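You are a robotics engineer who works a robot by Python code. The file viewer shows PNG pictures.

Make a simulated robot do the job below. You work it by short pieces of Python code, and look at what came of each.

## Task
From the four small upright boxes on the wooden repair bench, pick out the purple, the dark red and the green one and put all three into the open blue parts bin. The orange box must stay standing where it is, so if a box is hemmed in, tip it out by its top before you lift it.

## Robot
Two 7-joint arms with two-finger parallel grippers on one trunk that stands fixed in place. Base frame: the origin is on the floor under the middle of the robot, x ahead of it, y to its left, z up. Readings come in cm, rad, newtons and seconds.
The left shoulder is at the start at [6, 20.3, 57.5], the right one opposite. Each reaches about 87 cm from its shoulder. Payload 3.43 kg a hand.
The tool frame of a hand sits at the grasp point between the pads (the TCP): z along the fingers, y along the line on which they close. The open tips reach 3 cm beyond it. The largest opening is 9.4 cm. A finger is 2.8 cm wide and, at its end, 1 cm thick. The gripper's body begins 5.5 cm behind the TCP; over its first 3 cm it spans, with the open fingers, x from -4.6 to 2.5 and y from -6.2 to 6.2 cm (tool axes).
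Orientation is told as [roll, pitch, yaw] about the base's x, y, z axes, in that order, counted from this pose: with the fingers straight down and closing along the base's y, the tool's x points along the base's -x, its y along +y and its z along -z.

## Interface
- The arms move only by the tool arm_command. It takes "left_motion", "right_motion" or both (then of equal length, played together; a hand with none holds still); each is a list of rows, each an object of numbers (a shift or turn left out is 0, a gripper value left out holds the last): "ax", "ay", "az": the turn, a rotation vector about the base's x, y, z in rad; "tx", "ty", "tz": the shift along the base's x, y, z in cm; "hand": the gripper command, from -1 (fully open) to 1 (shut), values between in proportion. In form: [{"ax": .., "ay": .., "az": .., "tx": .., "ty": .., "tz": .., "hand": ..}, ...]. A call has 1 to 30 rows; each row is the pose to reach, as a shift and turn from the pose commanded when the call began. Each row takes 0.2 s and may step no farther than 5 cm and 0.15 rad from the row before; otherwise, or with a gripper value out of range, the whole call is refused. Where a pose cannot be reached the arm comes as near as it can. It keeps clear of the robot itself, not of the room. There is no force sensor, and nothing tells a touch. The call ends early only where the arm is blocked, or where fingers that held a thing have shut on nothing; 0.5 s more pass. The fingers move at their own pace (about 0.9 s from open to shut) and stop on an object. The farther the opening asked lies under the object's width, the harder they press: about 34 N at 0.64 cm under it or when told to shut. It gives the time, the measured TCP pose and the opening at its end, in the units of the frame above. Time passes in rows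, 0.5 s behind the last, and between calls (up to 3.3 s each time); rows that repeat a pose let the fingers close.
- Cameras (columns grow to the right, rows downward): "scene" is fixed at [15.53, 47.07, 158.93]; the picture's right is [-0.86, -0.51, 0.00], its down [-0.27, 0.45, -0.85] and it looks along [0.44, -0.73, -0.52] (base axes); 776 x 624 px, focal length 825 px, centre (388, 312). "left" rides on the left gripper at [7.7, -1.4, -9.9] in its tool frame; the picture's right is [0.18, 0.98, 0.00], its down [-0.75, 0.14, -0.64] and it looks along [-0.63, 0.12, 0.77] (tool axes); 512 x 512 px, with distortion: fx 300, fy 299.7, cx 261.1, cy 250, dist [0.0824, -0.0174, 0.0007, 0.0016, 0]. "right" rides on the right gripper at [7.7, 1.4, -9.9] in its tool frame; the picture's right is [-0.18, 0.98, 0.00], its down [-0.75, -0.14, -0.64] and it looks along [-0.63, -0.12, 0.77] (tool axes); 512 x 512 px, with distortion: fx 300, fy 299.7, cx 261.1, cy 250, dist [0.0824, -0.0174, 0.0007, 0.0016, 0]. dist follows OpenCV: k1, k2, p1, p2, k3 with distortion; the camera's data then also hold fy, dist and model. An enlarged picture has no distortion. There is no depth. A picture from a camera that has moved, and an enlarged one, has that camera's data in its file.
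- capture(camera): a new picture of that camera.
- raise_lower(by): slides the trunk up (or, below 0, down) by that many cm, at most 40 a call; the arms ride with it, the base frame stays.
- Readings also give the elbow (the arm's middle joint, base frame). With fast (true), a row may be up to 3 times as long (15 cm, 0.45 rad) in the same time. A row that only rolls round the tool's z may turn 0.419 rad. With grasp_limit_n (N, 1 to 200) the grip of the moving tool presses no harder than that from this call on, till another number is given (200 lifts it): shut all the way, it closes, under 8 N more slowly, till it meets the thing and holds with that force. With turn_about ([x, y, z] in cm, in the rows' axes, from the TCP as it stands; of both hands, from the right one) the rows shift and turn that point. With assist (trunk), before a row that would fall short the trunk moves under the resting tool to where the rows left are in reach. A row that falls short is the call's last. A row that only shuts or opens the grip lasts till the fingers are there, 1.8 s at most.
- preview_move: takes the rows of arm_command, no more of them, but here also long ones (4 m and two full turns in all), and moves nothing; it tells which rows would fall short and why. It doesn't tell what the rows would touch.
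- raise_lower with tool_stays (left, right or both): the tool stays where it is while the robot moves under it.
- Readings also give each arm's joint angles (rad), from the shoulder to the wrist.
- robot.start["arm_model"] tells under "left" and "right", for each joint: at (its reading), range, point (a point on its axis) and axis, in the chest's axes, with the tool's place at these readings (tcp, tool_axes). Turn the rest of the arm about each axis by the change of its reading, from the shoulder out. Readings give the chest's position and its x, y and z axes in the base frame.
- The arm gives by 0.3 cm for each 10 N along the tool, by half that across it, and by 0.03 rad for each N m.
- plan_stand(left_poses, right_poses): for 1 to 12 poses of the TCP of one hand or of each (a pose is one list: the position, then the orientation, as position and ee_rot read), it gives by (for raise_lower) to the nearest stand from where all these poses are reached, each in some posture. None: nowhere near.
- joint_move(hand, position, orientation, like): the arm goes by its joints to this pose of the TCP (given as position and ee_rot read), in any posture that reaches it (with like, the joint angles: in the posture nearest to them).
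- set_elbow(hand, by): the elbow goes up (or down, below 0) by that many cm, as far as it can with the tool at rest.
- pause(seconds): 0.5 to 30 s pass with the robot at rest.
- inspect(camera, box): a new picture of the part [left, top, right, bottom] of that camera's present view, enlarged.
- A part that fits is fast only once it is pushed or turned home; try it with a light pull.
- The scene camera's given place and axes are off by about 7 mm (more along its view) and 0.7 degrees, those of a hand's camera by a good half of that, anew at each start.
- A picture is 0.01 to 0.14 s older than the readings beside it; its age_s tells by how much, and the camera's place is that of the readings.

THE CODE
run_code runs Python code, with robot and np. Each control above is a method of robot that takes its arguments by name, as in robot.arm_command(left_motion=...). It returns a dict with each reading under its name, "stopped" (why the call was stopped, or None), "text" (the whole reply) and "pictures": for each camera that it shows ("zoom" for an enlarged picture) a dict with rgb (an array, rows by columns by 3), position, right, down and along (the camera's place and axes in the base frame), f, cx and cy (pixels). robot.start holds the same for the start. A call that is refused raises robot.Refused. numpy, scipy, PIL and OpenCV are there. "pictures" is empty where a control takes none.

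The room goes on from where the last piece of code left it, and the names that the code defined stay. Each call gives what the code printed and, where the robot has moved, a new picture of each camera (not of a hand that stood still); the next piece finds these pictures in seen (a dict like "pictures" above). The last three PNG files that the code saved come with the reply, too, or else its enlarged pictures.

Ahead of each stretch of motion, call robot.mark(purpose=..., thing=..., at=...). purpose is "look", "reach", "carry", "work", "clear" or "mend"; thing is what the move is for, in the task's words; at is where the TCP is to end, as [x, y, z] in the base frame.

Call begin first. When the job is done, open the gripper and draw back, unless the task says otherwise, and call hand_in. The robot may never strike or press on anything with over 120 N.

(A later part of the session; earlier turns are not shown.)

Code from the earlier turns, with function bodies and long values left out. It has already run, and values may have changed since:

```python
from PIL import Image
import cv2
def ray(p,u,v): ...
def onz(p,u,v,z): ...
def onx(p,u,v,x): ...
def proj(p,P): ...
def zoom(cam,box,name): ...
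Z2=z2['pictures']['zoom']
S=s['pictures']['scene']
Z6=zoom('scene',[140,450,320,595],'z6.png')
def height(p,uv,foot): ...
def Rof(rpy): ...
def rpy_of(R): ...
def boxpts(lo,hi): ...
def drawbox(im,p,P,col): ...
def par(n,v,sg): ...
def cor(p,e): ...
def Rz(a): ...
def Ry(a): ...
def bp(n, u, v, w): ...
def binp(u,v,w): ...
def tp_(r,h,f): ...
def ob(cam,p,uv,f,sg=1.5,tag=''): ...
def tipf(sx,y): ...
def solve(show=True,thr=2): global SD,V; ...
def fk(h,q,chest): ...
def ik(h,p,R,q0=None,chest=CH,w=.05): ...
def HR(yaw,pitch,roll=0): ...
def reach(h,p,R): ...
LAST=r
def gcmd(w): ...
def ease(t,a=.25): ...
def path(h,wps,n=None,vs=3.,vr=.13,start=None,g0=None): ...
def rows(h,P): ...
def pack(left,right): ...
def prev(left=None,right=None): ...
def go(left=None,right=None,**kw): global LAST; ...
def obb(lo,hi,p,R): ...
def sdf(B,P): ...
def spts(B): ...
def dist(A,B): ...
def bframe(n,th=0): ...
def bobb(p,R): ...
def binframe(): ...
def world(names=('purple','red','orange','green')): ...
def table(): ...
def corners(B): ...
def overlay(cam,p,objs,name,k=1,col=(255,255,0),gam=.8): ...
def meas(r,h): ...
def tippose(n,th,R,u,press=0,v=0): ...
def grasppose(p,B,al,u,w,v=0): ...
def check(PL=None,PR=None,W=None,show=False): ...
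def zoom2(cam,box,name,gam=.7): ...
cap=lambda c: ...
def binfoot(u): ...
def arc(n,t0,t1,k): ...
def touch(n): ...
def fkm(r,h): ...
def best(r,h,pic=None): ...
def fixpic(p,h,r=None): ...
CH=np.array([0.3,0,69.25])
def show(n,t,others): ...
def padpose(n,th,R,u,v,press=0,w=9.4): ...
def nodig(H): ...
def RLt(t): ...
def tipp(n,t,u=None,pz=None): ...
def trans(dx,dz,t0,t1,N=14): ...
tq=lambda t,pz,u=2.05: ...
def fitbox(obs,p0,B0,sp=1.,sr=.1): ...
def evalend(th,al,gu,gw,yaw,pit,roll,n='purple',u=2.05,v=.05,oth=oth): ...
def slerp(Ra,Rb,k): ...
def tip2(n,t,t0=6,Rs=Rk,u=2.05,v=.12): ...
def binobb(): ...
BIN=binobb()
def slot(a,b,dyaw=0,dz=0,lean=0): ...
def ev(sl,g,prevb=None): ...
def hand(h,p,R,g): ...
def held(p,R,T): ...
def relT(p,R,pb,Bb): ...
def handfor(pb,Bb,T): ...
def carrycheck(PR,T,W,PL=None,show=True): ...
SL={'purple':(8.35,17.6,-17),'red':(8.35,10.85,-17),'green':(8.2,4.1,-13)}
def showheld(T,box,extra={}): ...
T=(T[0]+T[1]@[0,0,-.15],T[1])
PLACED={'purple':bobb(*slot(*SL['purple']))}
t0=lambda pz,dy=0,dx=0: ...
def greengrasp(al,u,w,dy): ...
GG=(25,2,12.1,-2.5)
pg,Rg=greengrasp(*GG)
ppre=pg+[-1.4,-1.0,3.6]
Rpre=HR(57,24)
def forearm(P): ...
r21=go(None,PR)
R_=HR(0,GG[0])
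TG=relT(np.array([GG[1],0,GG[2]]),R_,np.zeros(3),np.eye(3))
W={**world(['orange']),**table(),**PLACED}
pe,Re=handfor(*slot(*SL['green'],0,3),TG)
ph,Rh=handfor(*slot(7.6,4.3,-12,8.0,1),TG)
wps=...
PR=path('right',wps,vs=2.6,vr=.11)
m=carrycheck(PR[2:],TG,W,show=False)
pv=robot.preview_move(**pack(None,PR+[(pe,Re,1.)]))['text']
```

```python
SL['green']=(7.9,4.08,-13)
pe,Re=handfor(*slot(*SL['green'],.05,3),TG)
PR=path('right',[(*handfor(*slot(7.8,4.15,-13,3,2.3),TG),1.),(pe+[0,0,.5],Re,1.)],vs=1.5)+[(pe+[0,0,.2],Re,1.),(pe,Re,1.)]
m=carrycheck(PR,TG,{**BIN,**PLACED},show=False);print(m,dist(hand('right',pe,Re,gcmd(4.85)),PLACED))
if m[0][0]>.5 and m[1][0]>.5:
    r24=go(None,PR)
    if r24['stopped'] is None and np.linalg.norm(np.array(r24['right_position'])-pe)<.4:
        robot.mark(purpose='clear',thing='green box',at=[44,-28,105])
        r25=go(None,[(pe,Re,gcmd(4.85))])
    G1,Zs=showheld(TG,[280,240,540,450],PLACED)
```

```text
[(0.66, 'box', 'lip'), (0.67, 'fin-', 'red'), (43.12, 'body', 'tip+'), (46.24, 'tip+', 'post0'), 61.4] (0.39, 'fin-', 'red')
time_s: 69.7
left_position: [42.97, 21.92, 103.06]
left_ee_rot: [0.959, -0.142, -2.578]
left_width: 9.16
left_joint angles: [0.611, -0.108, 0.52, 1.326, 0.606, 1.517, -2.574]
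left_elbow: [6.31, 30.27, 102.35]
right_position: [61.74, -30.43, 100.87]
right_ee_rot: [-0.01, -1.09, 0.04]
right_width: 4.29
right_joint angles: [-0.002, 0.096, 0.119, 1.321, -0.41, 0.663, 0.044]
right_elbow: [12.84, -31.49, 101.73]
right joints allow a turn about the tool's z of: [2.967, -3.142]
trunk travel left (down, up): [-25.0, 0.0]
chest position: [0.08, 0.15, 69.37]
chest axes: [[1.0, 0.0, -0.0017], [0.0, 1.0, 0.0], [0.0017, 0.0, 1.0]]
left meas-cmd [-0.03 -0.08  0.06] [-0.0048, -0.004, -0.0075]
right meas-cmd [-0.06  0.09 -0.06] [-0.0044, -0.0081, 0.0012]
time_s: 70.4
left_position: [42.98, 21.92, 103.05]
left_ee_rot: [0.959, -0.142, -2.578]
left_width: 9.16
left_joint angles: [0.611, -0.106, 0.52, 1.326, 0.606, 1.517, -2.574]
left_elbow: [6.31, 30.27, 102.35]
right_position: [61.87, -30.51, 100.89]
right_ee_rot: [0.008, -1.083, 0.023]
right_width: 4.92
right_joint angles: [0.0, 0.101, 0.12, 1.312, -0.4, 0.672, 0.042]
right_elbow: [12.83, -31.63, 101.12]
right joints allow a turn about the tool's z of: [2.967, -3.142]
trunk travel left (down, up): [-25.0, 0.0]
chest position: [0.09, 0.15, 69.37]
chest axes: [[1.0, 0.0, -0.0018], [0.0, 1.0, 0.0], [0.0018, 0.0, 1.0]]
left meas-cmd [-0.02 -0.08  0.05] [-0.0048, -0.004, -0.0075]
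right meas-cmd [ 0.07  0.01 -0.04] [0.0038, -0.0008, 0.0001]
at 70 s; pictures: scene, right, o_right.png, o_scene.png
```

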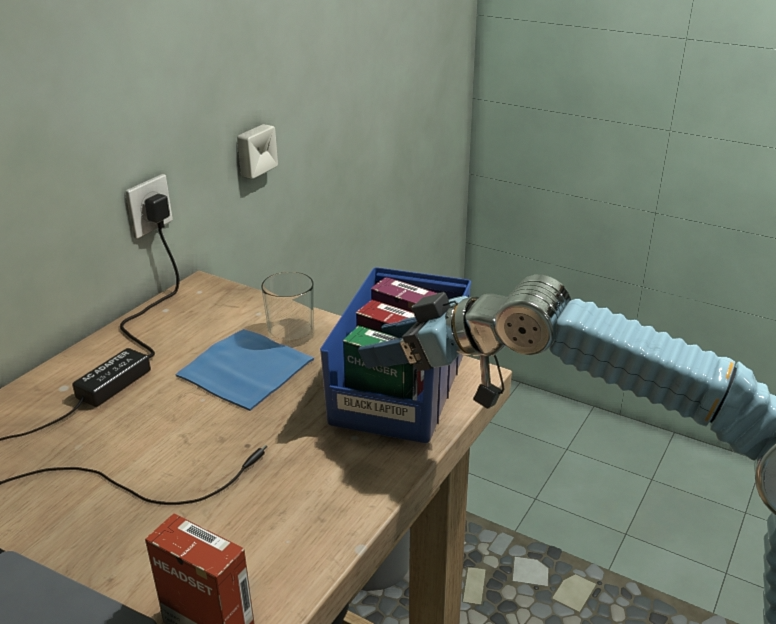

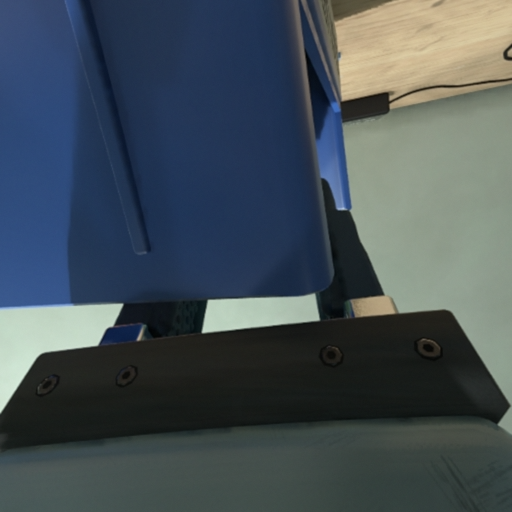

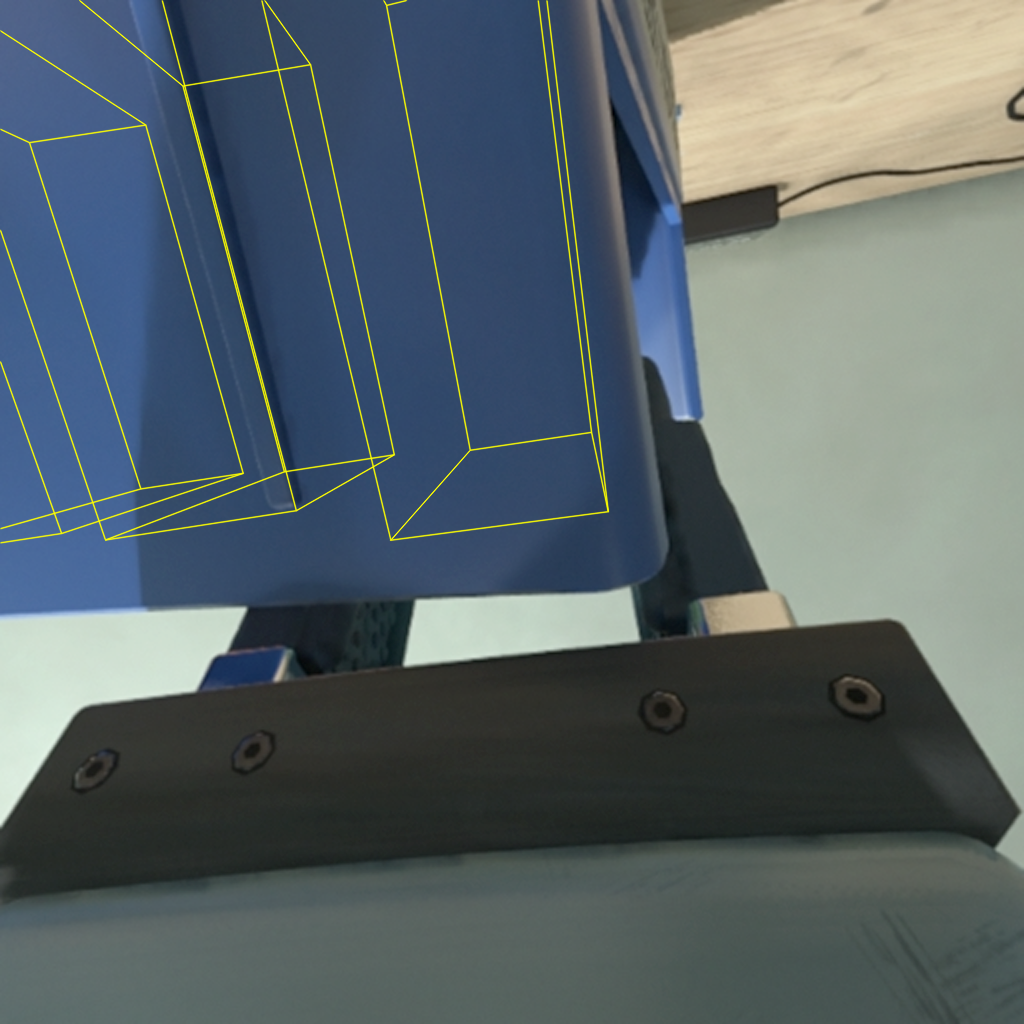

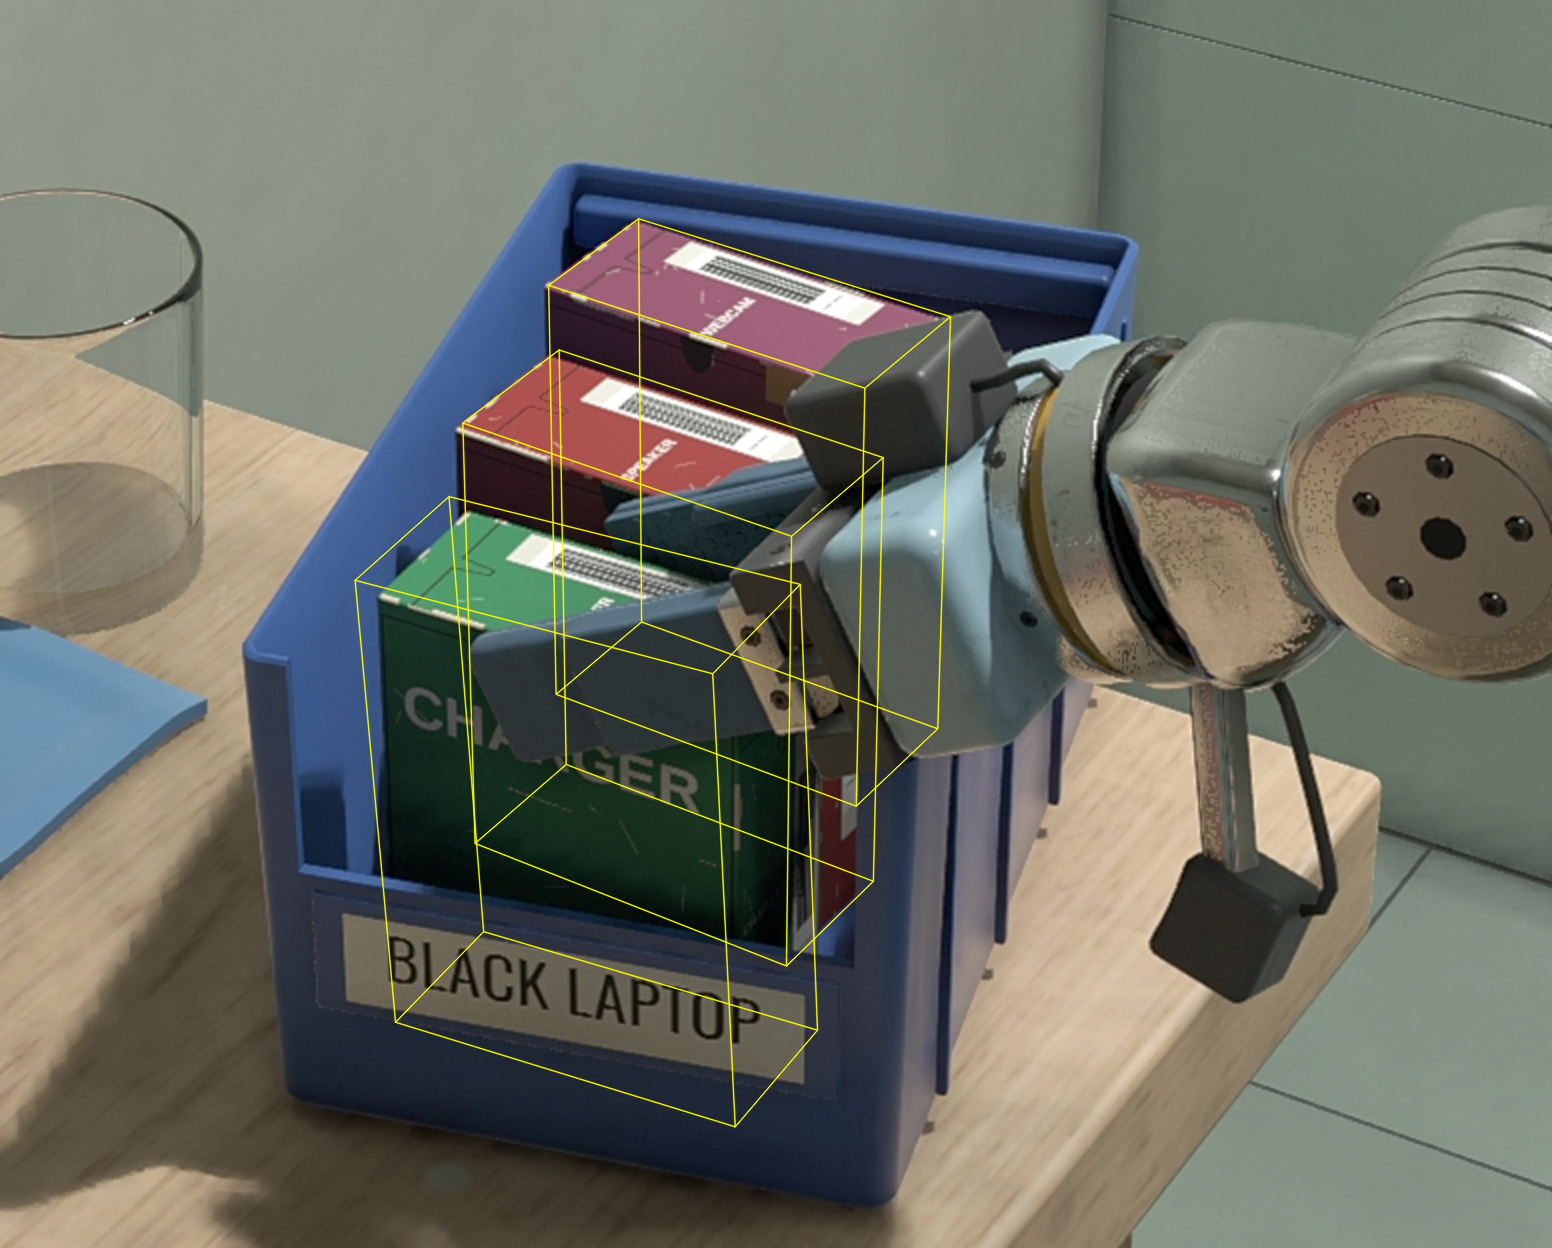

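```python
PLACED['green']=bobb(*slot(*SL['green']))
PR=path('right',[(pe-2*Re[:,2]+[0,0,1.4],Re,gcmd(4.85)),(pe-5.5*Re[:,2]+[0,0,2.2],Re,gcmd(4.85)),(np.array([43,-29,107.]),Re,-1.)],vs=2.8)
m=check(None,PR,{**world(['orange']),**table(),**PLACED})
if m[1][0]>.3: r26=go(None,PR)
F1=zoom('scene',[290,250,500,460],'f1.png');F2=zoom('scene',[140,450,320,595],'f2.png')
Fn=cap('scene');d=np.abs(cv2.GaussianBlur(Fn['rgb'],(3,3),0).astype(int)-cv2.GaussianBlur(S['rgb'],(3,3),0)).clip(0,63)*4;Image.fromarray(d.astype(np.uint8)).save('diff.png')
gr=lambda x:cv2.cvtColor(x,cv2.COLOR_RGB2GRAY).astype(np.float32)
for nm,a,b in[('orange',gr(Z6['rgb'])[390:600,60:330],gr(F2['rgb'])[390:600,60:330]),('bin',gr(Z2['rgb'])[440:530,200:470],gr(F1['rgb'])[440:530,200:470])]:
    print(nm,cv2.phaseCorrelate(a.copy(),b.copy(),cv2.createHanningWindow(a.shape[::-1],cv2.CV_32F)))
```

```text
11 rows [(13.57, 'tip+', 'orange'), (0.39, 'fin-', 'red'), (39.41, 'tip+', 'fin+'), 56.5, 57.5]
time_s: 73.0
left_position: [42.98, 21.93, 103.04]
left_ee_rot: [0.959, -0.142, -2.578]
left_width: 9.16
left_joint angles: [0.609, -0.105, 0.522, 1.326, 0.604, 1.517, -2.574]
left_elbow: [6.78, 30.6, 102.7]
right_position: [42.96, -29.04, 106.84]
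right_ee_rot: [-0.01, -1.082, 0.036]
right_width: 9.18
right_joint angles: [0.007, -0.367, 0.218, 1.585, -0.361, 0.888, 0.07]
right_elbow: [-3.03, -30.79, 100.88]
right joints allow a turn about the tool's z of: [3.84, -3.316]
trunk travel left (down, up): [-25.0, 0.0]
chest position: [0.04, -0.0, 69.4]
chest axes: [[1.0, 0.0, -0.0011], [0.0, 1.0, 0.0], [0.0011, 0.0, 1.0]]
left meas-cmd [-0.02 -0.07  0.04] [-0.0048, -0.004, -0.0075]
right meas-cmd [-0.04 -0.04 -0.16] [-0.0047, -0.0001, -0.0028]
orange ((0.011434115528061284, 0.01845702717373854), 0.9079073253155409)
bin ((-0.019203482420294904, -0.0017353842298248878), 0.9701151014257361)
at 73 s; pictures: scene, right, f1.png, f2.png, diff.png
```

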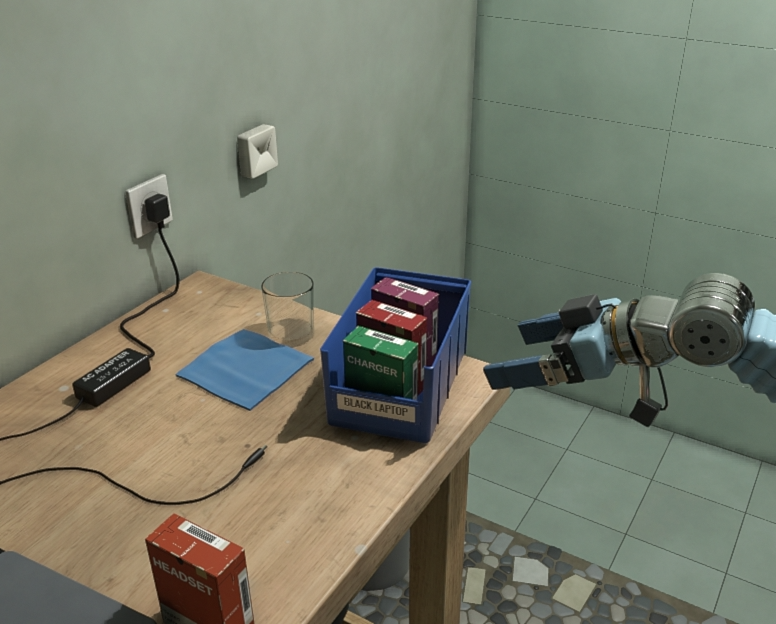

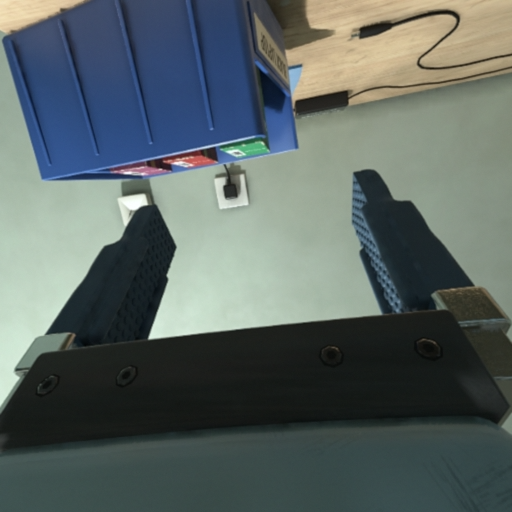

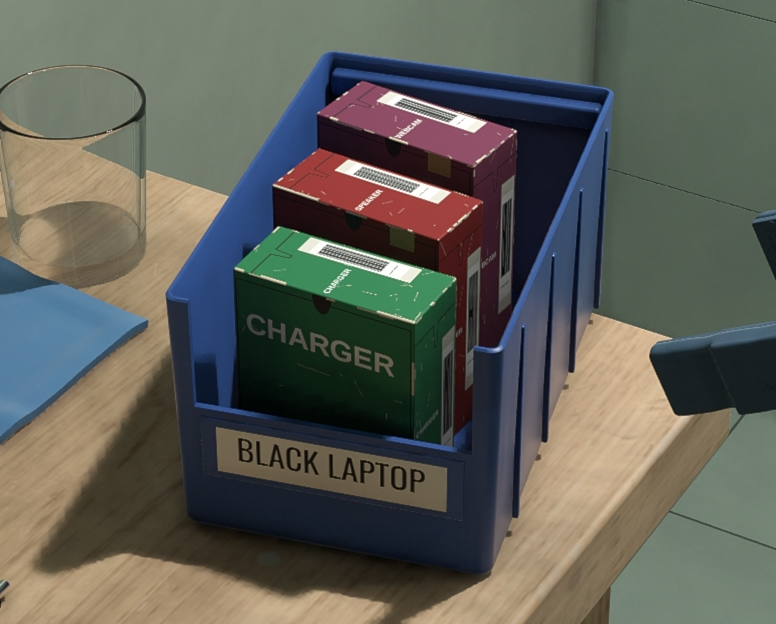

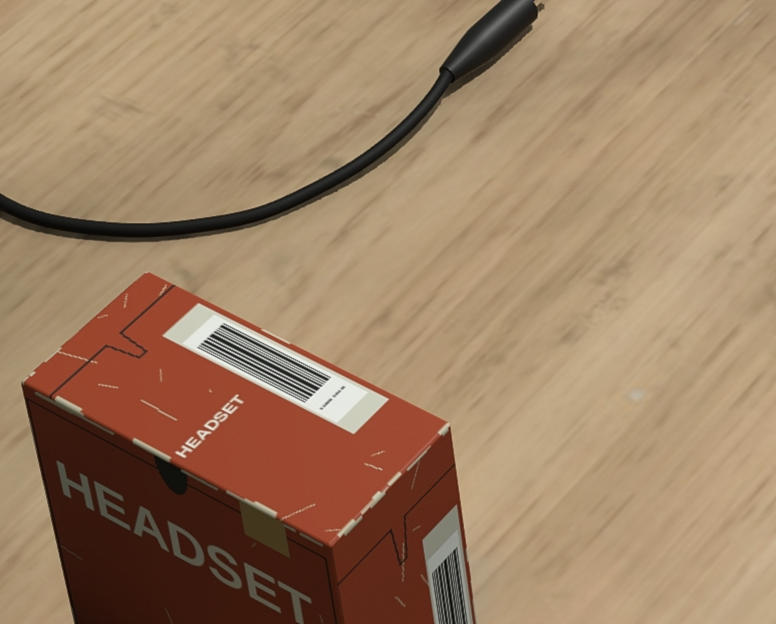

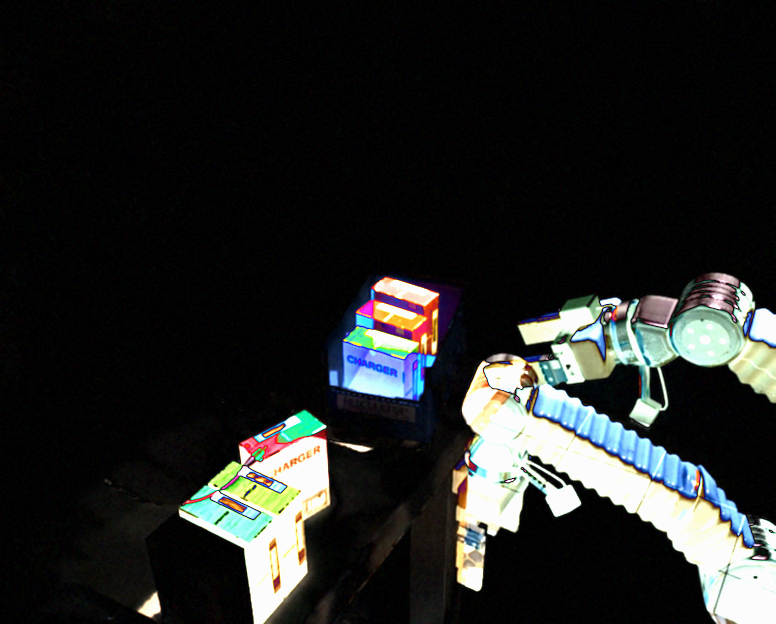

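Request:
hand_in()

```text
Handed in.
```

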